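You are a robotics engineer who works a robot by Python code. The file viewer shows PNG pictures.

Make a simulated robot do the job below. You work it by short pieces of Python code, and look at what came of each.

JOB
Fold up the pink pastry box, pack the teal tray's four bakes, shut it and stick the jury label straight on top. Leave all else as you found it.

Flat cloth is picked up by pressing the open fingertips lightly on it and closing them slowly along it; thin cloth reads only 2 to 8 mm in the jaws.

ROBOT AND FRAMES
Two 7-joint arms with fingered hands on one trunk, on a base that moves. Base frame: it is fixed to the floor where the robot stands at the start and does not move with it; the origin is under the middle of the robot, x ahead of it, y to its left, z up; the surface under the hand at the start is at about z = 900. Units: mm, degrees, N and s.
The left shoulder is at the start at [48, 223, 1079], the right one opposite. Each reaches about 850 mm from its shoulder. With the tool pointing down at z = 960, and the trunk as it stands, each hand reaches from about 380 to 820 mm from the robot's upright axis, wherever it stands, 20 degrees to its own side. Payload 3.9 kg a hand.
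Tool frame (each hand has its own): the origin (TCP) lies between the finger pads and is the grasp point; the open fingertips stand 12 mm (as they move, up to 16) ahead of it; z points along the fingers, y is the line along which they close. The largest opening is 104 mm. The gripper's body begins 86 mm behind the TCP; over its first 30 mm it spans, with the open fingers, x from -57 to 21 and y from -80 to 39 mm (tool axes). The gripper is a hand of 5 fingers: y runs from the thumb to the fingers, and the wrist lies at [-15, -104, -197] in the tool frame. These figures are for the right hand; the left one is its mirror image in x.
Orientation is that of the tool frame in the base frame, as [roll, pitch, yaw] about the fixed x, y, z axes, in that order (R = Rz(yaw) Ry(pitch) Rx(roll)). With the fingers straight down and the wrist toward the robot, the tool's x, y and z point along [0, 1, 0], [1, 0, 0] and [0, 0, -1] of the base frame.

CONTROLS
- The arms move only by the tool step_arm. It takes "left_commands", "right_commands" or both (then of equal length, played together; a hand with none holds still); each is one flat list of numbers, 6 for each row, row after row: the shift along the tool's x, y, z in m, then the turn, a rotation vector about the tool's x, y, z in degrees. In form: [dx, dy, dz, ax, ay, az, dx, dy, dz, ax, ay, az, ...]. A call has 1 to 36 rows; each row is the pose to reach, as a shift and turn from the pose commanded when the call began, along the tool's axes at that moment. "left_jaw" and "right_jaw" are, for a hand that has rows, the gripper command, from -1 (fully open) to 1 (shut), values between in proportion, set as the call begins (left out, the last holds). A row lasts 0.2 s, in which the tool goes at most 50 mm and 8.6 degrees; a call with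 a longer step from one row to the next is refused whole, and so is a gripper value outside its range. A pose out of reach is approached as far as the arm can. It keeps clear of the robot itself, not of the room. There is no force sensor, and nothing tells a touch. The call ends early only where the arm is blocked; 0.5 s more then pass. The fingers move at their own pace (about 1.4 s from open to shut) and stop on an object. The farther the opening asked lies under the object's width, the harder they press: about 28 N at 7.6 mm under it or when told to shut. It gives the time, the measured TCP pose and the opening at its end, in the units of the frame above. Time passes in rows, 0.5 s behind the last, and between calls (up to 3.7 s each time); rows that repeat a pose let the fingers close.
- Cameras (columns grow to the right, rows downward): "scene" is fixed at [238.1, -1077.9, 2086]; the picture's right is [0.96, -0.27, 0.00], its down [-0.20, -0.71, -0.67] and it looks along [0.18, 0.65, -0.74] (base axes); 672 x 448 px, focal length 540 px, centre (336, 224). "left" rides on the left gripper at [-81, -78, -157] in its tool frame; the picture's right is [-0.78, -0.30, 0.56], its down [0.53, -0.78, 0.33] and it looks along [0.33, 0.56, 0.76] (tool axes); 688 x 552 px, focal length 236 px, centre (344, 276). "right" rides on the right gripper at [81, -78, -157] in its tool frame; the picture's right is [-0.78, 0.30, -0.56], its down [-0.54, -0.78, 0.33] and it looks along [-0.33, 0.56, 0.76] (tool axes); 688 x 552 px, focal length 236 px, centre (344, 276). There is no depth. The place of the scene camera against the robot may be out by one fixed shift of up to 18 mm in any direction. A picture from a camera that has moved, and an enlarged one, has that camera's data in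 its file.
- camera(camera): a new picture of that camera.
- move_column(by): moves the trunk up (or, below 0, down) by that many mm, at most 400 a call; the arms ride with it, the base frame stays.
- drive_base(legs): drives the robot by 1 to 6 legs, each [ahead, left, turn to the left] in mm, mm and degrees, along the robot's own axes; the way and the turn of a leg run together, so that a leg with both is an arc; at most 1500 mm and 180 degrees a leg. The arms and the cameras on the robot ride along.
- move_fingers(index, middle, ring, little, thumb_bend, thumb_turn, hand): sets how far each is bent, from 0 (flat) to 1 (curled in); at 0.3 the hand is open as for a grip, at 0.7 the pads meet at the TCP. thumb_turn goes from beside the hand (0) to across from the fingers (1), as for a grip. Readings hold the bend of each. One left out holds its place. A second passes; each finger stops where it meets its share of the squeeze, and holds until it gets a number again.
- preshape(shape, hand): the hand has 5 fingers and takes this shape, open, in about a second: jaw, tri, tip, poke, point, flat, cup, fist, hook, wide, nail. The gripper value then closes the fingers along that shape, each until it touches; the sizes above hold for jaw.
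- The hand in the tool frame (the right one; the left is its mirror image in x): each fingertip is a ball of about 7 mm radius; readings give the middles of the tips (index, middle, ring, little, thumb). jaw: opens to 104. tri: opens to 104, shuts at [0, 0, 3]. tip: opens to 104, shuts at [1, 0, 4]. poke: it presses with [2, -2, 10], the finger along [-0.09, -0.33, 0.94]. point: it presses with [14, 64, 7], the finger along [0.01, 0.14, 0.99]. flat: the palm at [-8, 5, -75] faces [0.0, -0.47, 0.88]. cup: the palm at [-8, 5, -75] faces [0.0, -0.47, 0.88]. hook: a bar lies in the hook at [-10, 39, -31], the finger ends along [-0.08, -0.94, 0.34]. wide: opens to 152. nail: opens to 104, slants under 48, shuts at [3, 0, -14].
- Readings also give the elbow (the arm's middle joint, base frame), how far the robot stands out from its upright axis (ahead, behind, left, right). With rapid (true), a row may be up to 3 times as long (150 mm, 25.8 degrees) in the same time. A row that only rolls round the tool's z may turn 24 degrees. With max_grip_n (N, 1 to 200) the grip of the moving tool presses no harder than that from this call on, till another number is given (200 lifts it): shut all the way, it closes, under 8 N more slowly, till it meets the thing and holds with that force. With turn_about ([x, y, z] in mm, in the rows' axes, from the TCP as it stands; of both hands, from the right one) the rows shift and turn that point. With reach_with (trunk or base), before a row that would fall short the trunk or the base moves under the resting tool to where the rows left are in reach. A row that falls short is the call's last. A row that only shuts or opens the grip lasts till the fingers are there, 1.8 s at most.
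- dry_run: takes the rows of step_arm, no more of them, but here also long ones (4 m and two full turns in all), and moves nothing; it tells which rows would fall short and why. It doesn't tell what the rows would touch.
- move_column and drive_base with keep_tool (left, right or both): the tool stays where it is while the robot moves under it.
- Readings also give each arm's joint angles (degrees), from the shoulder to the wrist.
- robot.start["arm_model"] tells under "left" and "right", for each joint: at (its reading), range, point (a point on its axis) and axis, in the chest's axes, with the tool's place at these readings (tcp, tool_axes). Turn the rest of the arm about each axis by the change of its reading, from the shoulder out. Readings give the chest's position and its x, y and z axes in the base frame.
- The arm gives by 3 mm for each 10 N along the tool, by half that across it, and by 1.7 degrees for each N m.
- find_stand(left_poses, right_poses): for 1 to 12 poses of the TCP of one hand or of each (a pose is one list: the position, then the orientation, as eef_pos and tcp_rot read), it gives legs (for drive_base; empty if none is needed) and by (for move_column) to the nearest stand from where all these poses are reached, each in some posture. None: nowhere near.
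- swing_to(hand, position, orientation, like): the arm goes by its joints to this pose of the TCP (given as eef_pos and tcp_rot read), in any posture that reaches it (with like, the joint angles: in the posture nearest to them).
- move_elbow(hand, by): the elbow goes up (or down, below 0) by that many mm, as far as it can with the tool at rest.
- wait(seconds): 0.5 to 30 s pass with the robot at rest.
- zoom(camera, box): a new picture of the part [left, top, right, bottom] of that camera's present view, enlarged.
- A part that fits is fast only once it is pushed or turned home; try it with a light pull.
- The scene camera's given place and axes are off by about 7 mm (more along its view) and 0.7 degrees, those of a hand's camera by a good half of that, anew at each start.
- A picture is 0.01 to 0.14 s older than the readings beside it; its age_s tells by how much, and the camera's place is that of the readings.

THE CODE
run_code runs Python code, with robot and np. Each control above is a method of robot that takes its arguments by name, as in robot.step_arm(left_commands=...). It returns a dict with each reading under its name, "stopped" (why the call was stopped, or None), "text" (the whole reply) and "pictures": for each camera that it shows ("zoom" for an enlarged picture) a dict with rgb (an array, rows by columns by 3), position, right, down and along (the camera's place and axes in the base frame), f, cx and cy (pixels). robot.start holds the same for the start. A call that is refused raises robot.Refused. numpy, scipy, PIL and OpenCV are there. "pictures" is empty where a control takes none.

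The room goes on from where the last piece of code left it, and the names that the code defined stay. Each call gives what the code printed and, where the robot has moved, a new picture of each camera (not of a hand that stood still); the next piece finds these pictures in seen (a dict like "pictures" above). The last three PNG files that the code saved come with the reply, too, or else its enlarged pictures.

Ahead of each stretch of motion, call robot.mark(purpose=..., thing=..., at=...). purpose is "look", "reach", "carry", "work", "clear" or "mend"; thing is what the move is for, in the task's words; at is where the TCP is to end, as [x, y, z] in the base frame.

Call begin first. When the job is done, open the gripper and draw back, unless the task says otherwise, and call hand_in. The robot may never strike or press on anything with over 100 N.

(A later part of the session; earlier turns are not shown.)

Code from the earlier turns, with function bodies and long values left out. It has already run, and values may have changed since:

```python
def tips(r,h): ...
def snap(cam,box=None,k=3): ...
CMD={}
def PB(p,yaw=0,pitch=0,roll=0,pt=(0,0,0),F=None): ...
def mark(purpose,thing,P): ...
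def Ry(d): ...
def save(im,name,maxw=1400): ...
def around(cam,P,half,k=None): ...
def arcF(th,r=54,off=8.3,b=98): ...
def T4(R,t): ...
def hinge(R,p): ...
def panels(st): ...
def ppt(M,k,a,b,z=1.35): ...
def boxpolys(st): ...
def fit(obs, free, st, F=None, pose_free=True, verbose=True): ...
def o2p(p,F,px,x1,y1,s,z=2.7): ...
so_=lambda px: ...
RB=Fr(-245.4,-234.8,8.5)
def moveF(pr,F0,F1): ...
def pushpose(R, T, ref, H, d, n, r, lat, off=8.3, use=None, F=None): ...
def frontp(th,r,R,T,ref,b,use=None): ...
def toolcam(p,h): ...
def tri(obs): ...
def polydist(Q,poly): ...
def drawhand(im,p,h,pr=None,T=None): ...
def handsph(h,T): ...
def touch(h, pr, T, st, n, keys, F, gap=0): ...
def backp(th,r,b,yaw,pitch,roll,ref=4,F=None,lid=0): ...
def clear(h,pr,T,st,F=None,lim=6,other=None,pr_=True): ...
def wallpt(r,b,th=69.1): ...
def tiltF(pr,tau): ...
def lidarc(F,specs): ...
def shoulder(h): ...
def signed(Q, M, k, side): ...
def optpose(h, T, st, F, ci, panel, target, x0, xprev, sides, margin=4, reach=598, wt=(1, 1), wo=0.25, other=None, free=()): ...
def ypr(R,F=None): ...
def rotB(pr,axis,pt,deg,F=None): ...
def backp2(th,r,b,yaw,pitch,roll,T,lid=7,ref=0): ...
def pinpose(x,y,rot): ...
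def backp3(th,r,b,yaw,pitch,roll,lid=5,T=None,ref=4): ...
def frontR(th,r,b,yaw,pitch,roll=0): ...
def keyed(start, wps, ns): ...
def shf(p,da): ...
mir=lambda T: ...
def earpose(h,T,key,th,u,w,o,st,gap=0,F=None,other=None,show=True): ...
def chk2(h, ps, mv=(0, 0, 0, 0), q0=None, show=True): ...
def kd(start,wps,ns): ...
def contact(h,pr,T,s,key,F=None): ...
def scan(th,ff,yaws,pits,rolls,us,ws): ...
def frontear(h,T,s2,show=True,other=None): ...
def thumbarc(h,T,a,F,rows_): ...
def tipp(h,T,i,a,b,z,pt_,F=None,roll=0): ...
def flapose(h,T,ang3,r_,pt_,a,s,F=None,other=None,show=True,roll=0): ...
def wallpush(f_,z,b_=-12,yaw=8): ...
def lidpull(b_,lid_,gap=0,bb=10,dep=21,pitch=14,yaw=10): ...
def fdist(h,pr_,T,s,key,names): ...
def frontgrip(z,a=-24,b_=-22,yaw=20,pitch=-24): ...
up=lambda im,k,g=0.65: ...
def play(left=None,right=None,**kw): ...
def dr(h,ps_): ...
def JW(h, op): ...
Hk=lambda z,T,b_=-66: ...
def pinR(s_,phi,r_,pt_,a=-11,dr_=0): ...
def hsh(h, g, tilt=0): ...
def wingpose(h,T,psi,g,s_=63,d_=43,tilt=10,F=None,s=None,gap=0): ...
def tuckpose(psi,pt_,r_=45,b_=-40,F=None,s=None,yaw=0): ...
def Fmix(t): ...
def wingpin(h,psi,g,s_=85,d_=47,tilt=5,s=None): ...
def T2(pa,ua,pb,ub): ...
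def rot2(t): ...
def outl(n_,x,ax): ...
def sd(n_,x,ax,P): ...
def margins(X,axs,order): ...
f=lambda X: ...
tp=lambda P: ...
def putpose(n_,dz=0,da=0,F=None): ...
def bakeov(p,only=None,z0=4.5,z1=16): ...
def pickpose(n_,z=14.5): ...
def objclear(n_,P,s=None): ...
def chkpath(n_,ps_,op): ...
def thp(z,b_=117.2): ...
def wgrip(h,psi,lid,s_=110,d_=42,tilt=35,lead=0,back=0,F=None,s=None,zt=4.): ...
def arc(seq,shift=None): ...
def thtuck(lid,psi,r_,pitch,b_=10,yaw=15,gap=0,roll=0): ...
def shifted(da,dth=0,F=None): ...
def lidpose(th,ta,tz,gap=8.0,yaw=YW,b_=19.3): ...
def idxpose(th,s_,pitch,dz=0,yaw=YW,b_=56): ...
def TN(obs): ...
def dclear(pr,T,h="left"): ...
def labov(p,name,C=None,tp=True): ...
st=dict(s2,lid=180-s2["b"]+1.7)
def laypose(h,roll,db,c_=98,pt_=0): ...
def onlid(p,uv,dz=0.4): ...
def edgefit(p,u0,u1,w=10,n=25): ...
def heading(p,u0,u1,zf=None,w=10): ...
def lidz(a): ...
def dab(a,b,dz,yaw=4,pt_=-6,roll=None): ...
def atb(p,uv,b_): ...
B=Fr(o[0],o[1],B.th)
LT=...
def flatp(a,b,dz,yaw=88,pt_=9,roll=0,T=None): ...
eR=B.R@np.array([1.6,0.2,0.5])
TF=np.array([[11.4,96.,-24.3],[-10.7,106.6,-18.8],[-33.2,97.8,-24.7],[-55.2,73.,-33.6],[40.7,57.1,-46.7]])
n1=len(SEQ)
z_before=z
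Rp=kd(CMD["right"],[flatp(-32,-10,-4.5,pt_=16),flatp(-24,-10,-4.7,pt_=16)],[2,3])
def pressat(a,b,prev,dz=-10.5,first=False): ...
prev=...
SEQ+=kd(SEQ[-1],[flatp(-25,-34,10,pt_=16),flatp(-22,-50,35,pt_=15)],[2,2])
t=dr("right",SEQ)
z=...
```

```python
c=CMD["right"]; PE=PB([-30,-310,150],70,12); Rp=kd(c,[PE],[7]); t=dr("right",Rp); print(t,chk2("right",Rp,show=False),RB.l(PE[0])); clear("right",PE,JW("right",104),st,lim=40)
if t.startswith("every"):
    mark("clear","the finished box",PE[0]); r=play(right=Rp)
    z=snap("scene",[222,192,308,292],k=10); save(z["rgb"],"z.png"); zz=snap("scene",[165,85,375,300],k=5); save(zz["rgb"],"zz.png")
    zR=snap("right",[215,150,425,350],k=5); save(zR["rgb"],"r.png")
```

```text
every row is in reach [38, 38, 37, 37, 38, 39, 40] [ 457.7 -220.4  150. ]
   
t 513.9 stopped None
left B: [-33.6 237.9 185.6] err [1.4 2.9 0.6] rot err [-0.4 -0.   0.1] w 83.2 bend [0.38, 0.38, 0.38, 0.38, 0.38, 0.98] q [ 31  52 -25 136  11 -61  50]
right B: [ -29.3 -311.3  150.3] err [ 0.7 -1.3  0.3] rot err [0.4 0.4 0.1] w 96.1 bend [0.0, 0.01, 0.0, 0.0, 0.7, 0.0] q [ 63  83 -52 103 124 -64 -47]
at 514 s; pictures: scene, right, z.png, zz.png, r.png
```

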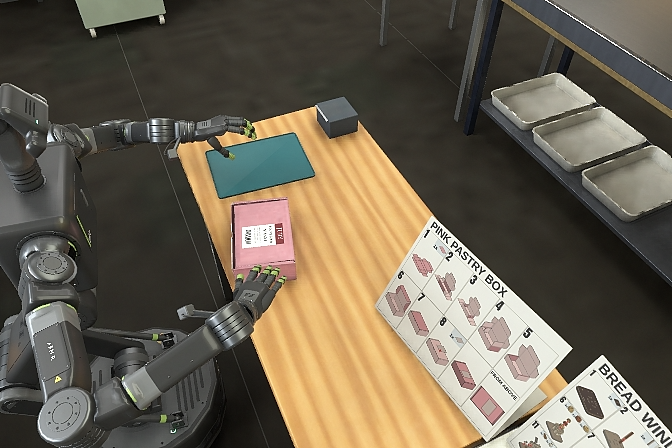

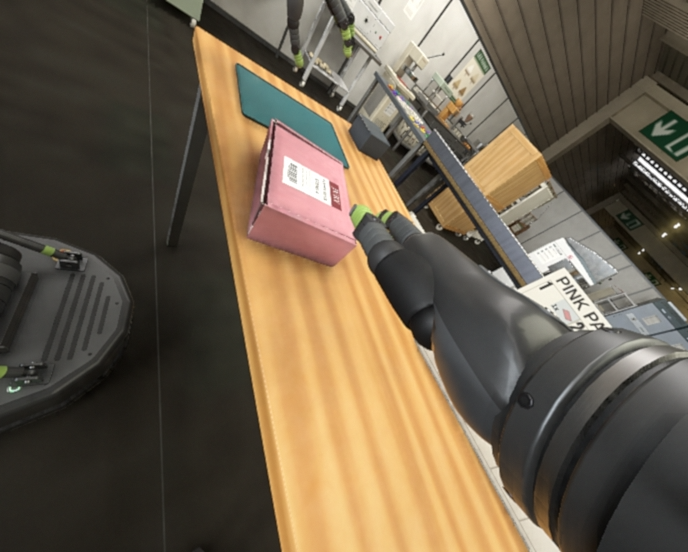

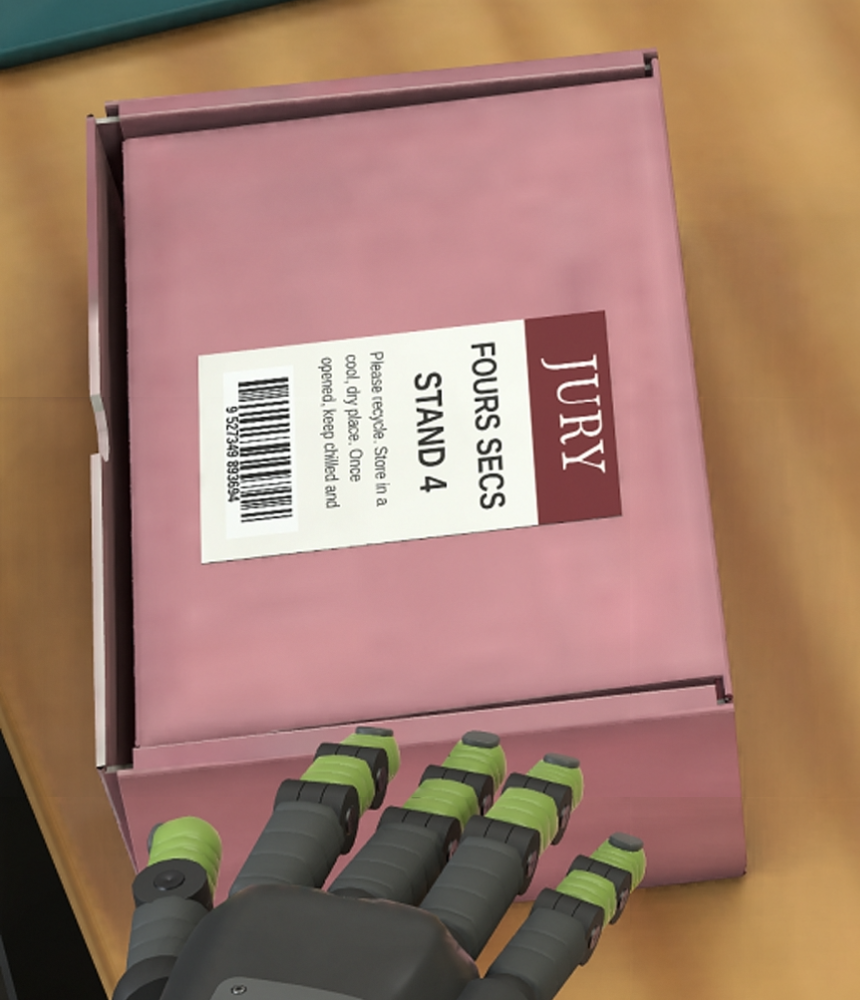

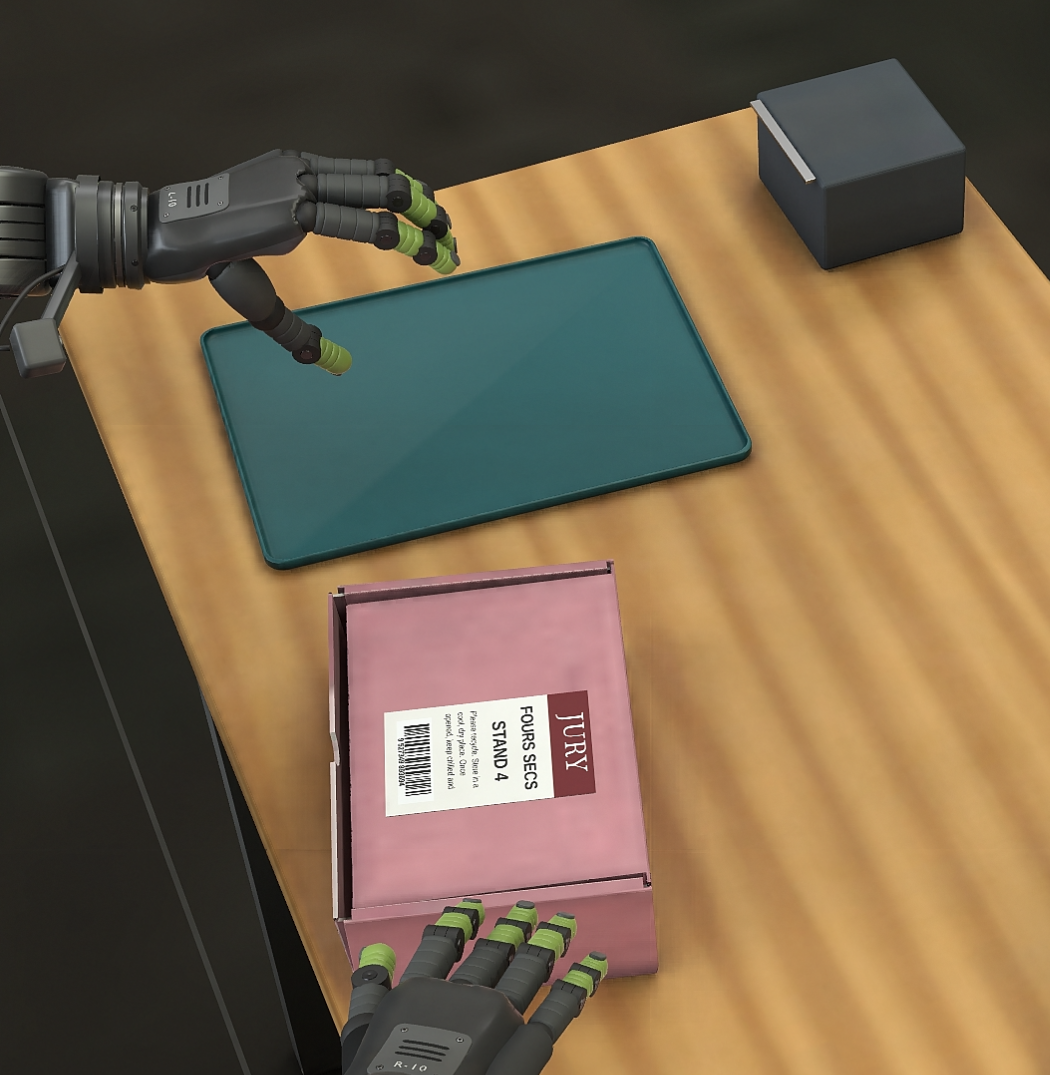

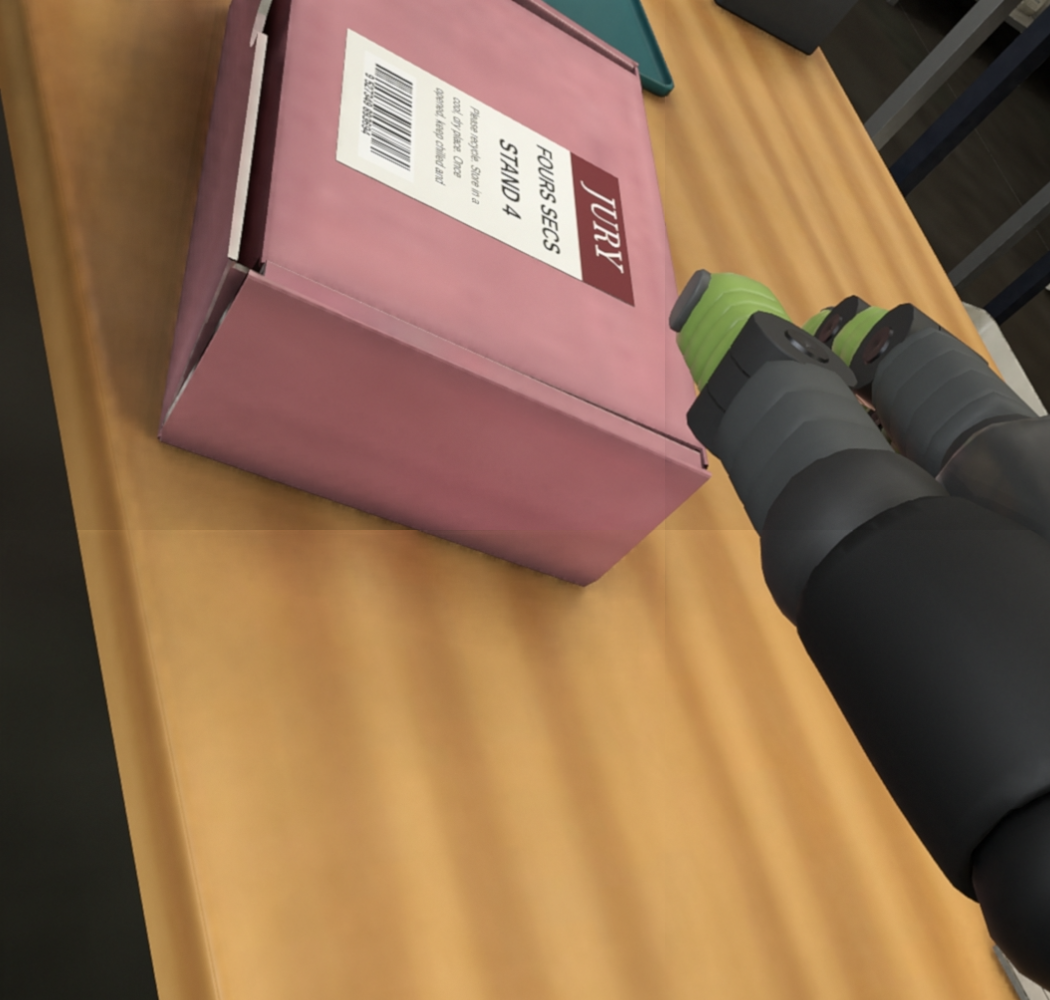

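```python
print("band",heading(z,(526,328),(538,516),w=6)[:2],"left edge",heading(z,(215,353),(510,321),w=6)[:2],"lid back",heading(z,(661,95),(727,660),w=6)[:2],"lid front",heading(z,(124,160),(136,730),w=5)[:2])
print("label corners",[onlid(z,u).tolist() for u in [(198,355),(605,310),(622,516),(202,563)]])
a0=robot.start["pictures"]["scene"]["rgb"]; a1=robot.camera(camera="scene")["pictures"]["scene"]["rgb"]
save(np.vstack([up(a0[60:,150:],2,1),up(a1[60:,150:],2,1)]),"cmp.png",1600)
```

```text
band (np.float64(-1.23), array([ 34.8, -16.1])) left edge (np.float64(-1.15), array([-9.5, 23.5])) lid back (np.float64(-0.33), array([80.9, -5.8])) lid front (np.float64(-0.41), array([-75.3,  -4. ]))
label corners [[-55.4, 24.1, 71.3], [58.5, 21.6, 74.7], [56.8, -54.7, 74.6], [-56.8, -52.0, 71.2]]
at 514 s; pictures: cmp.png
```

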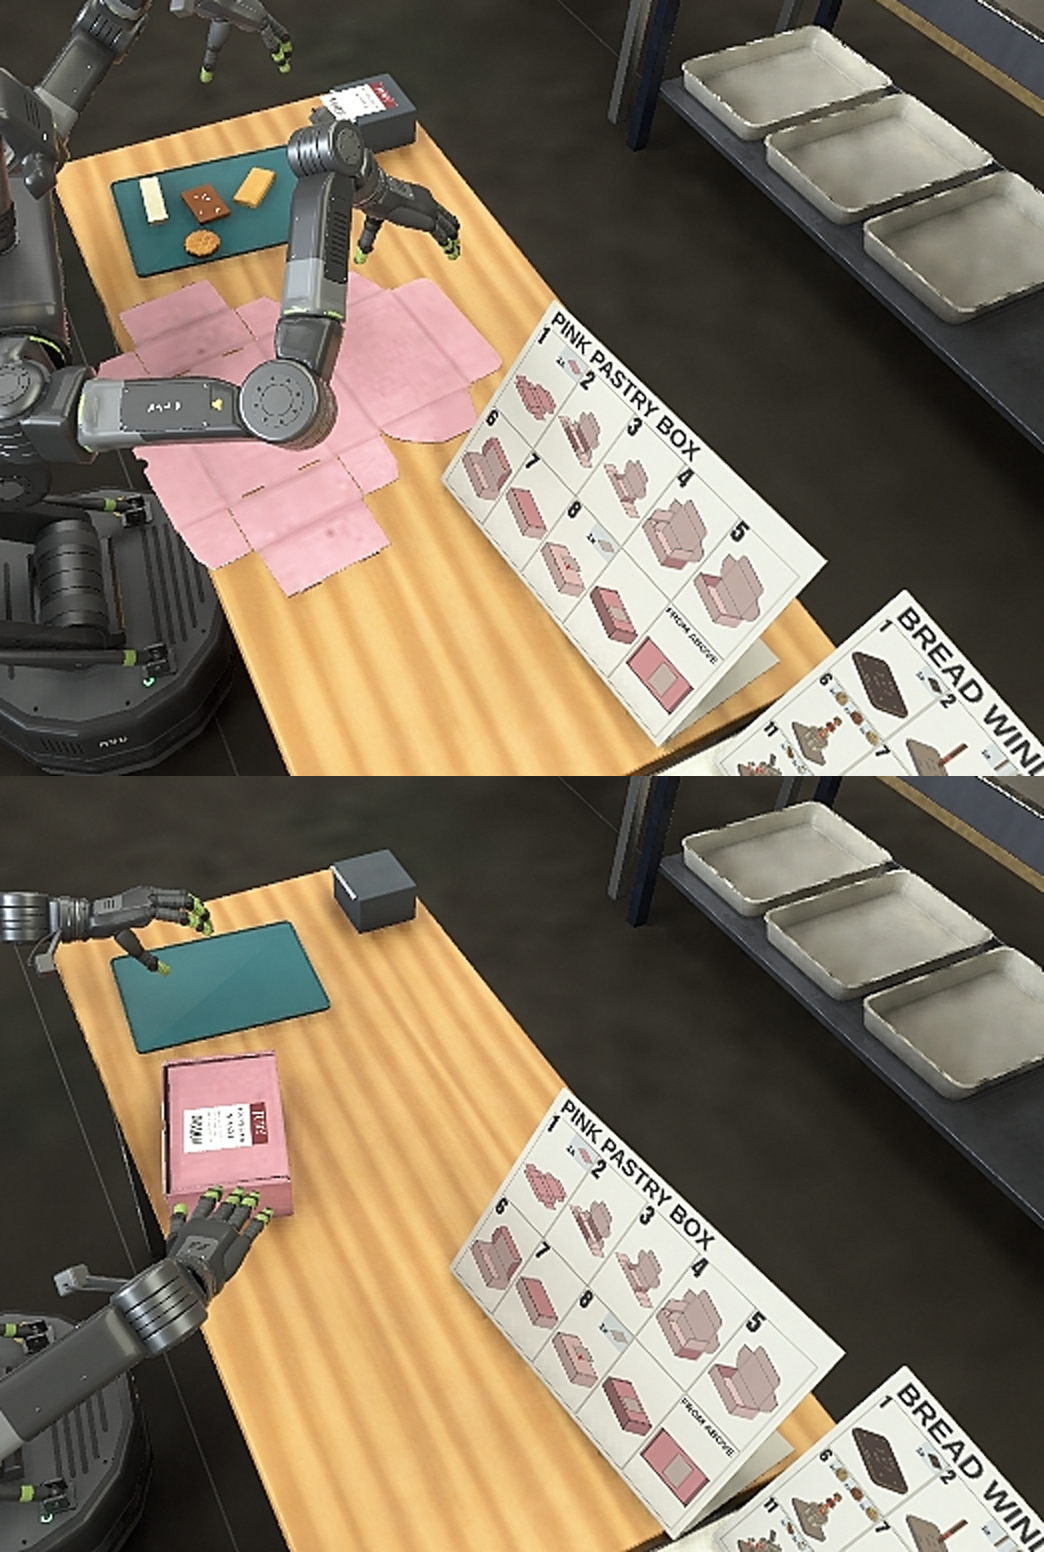

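Request:
hand_in()

```text
Handed in.
```

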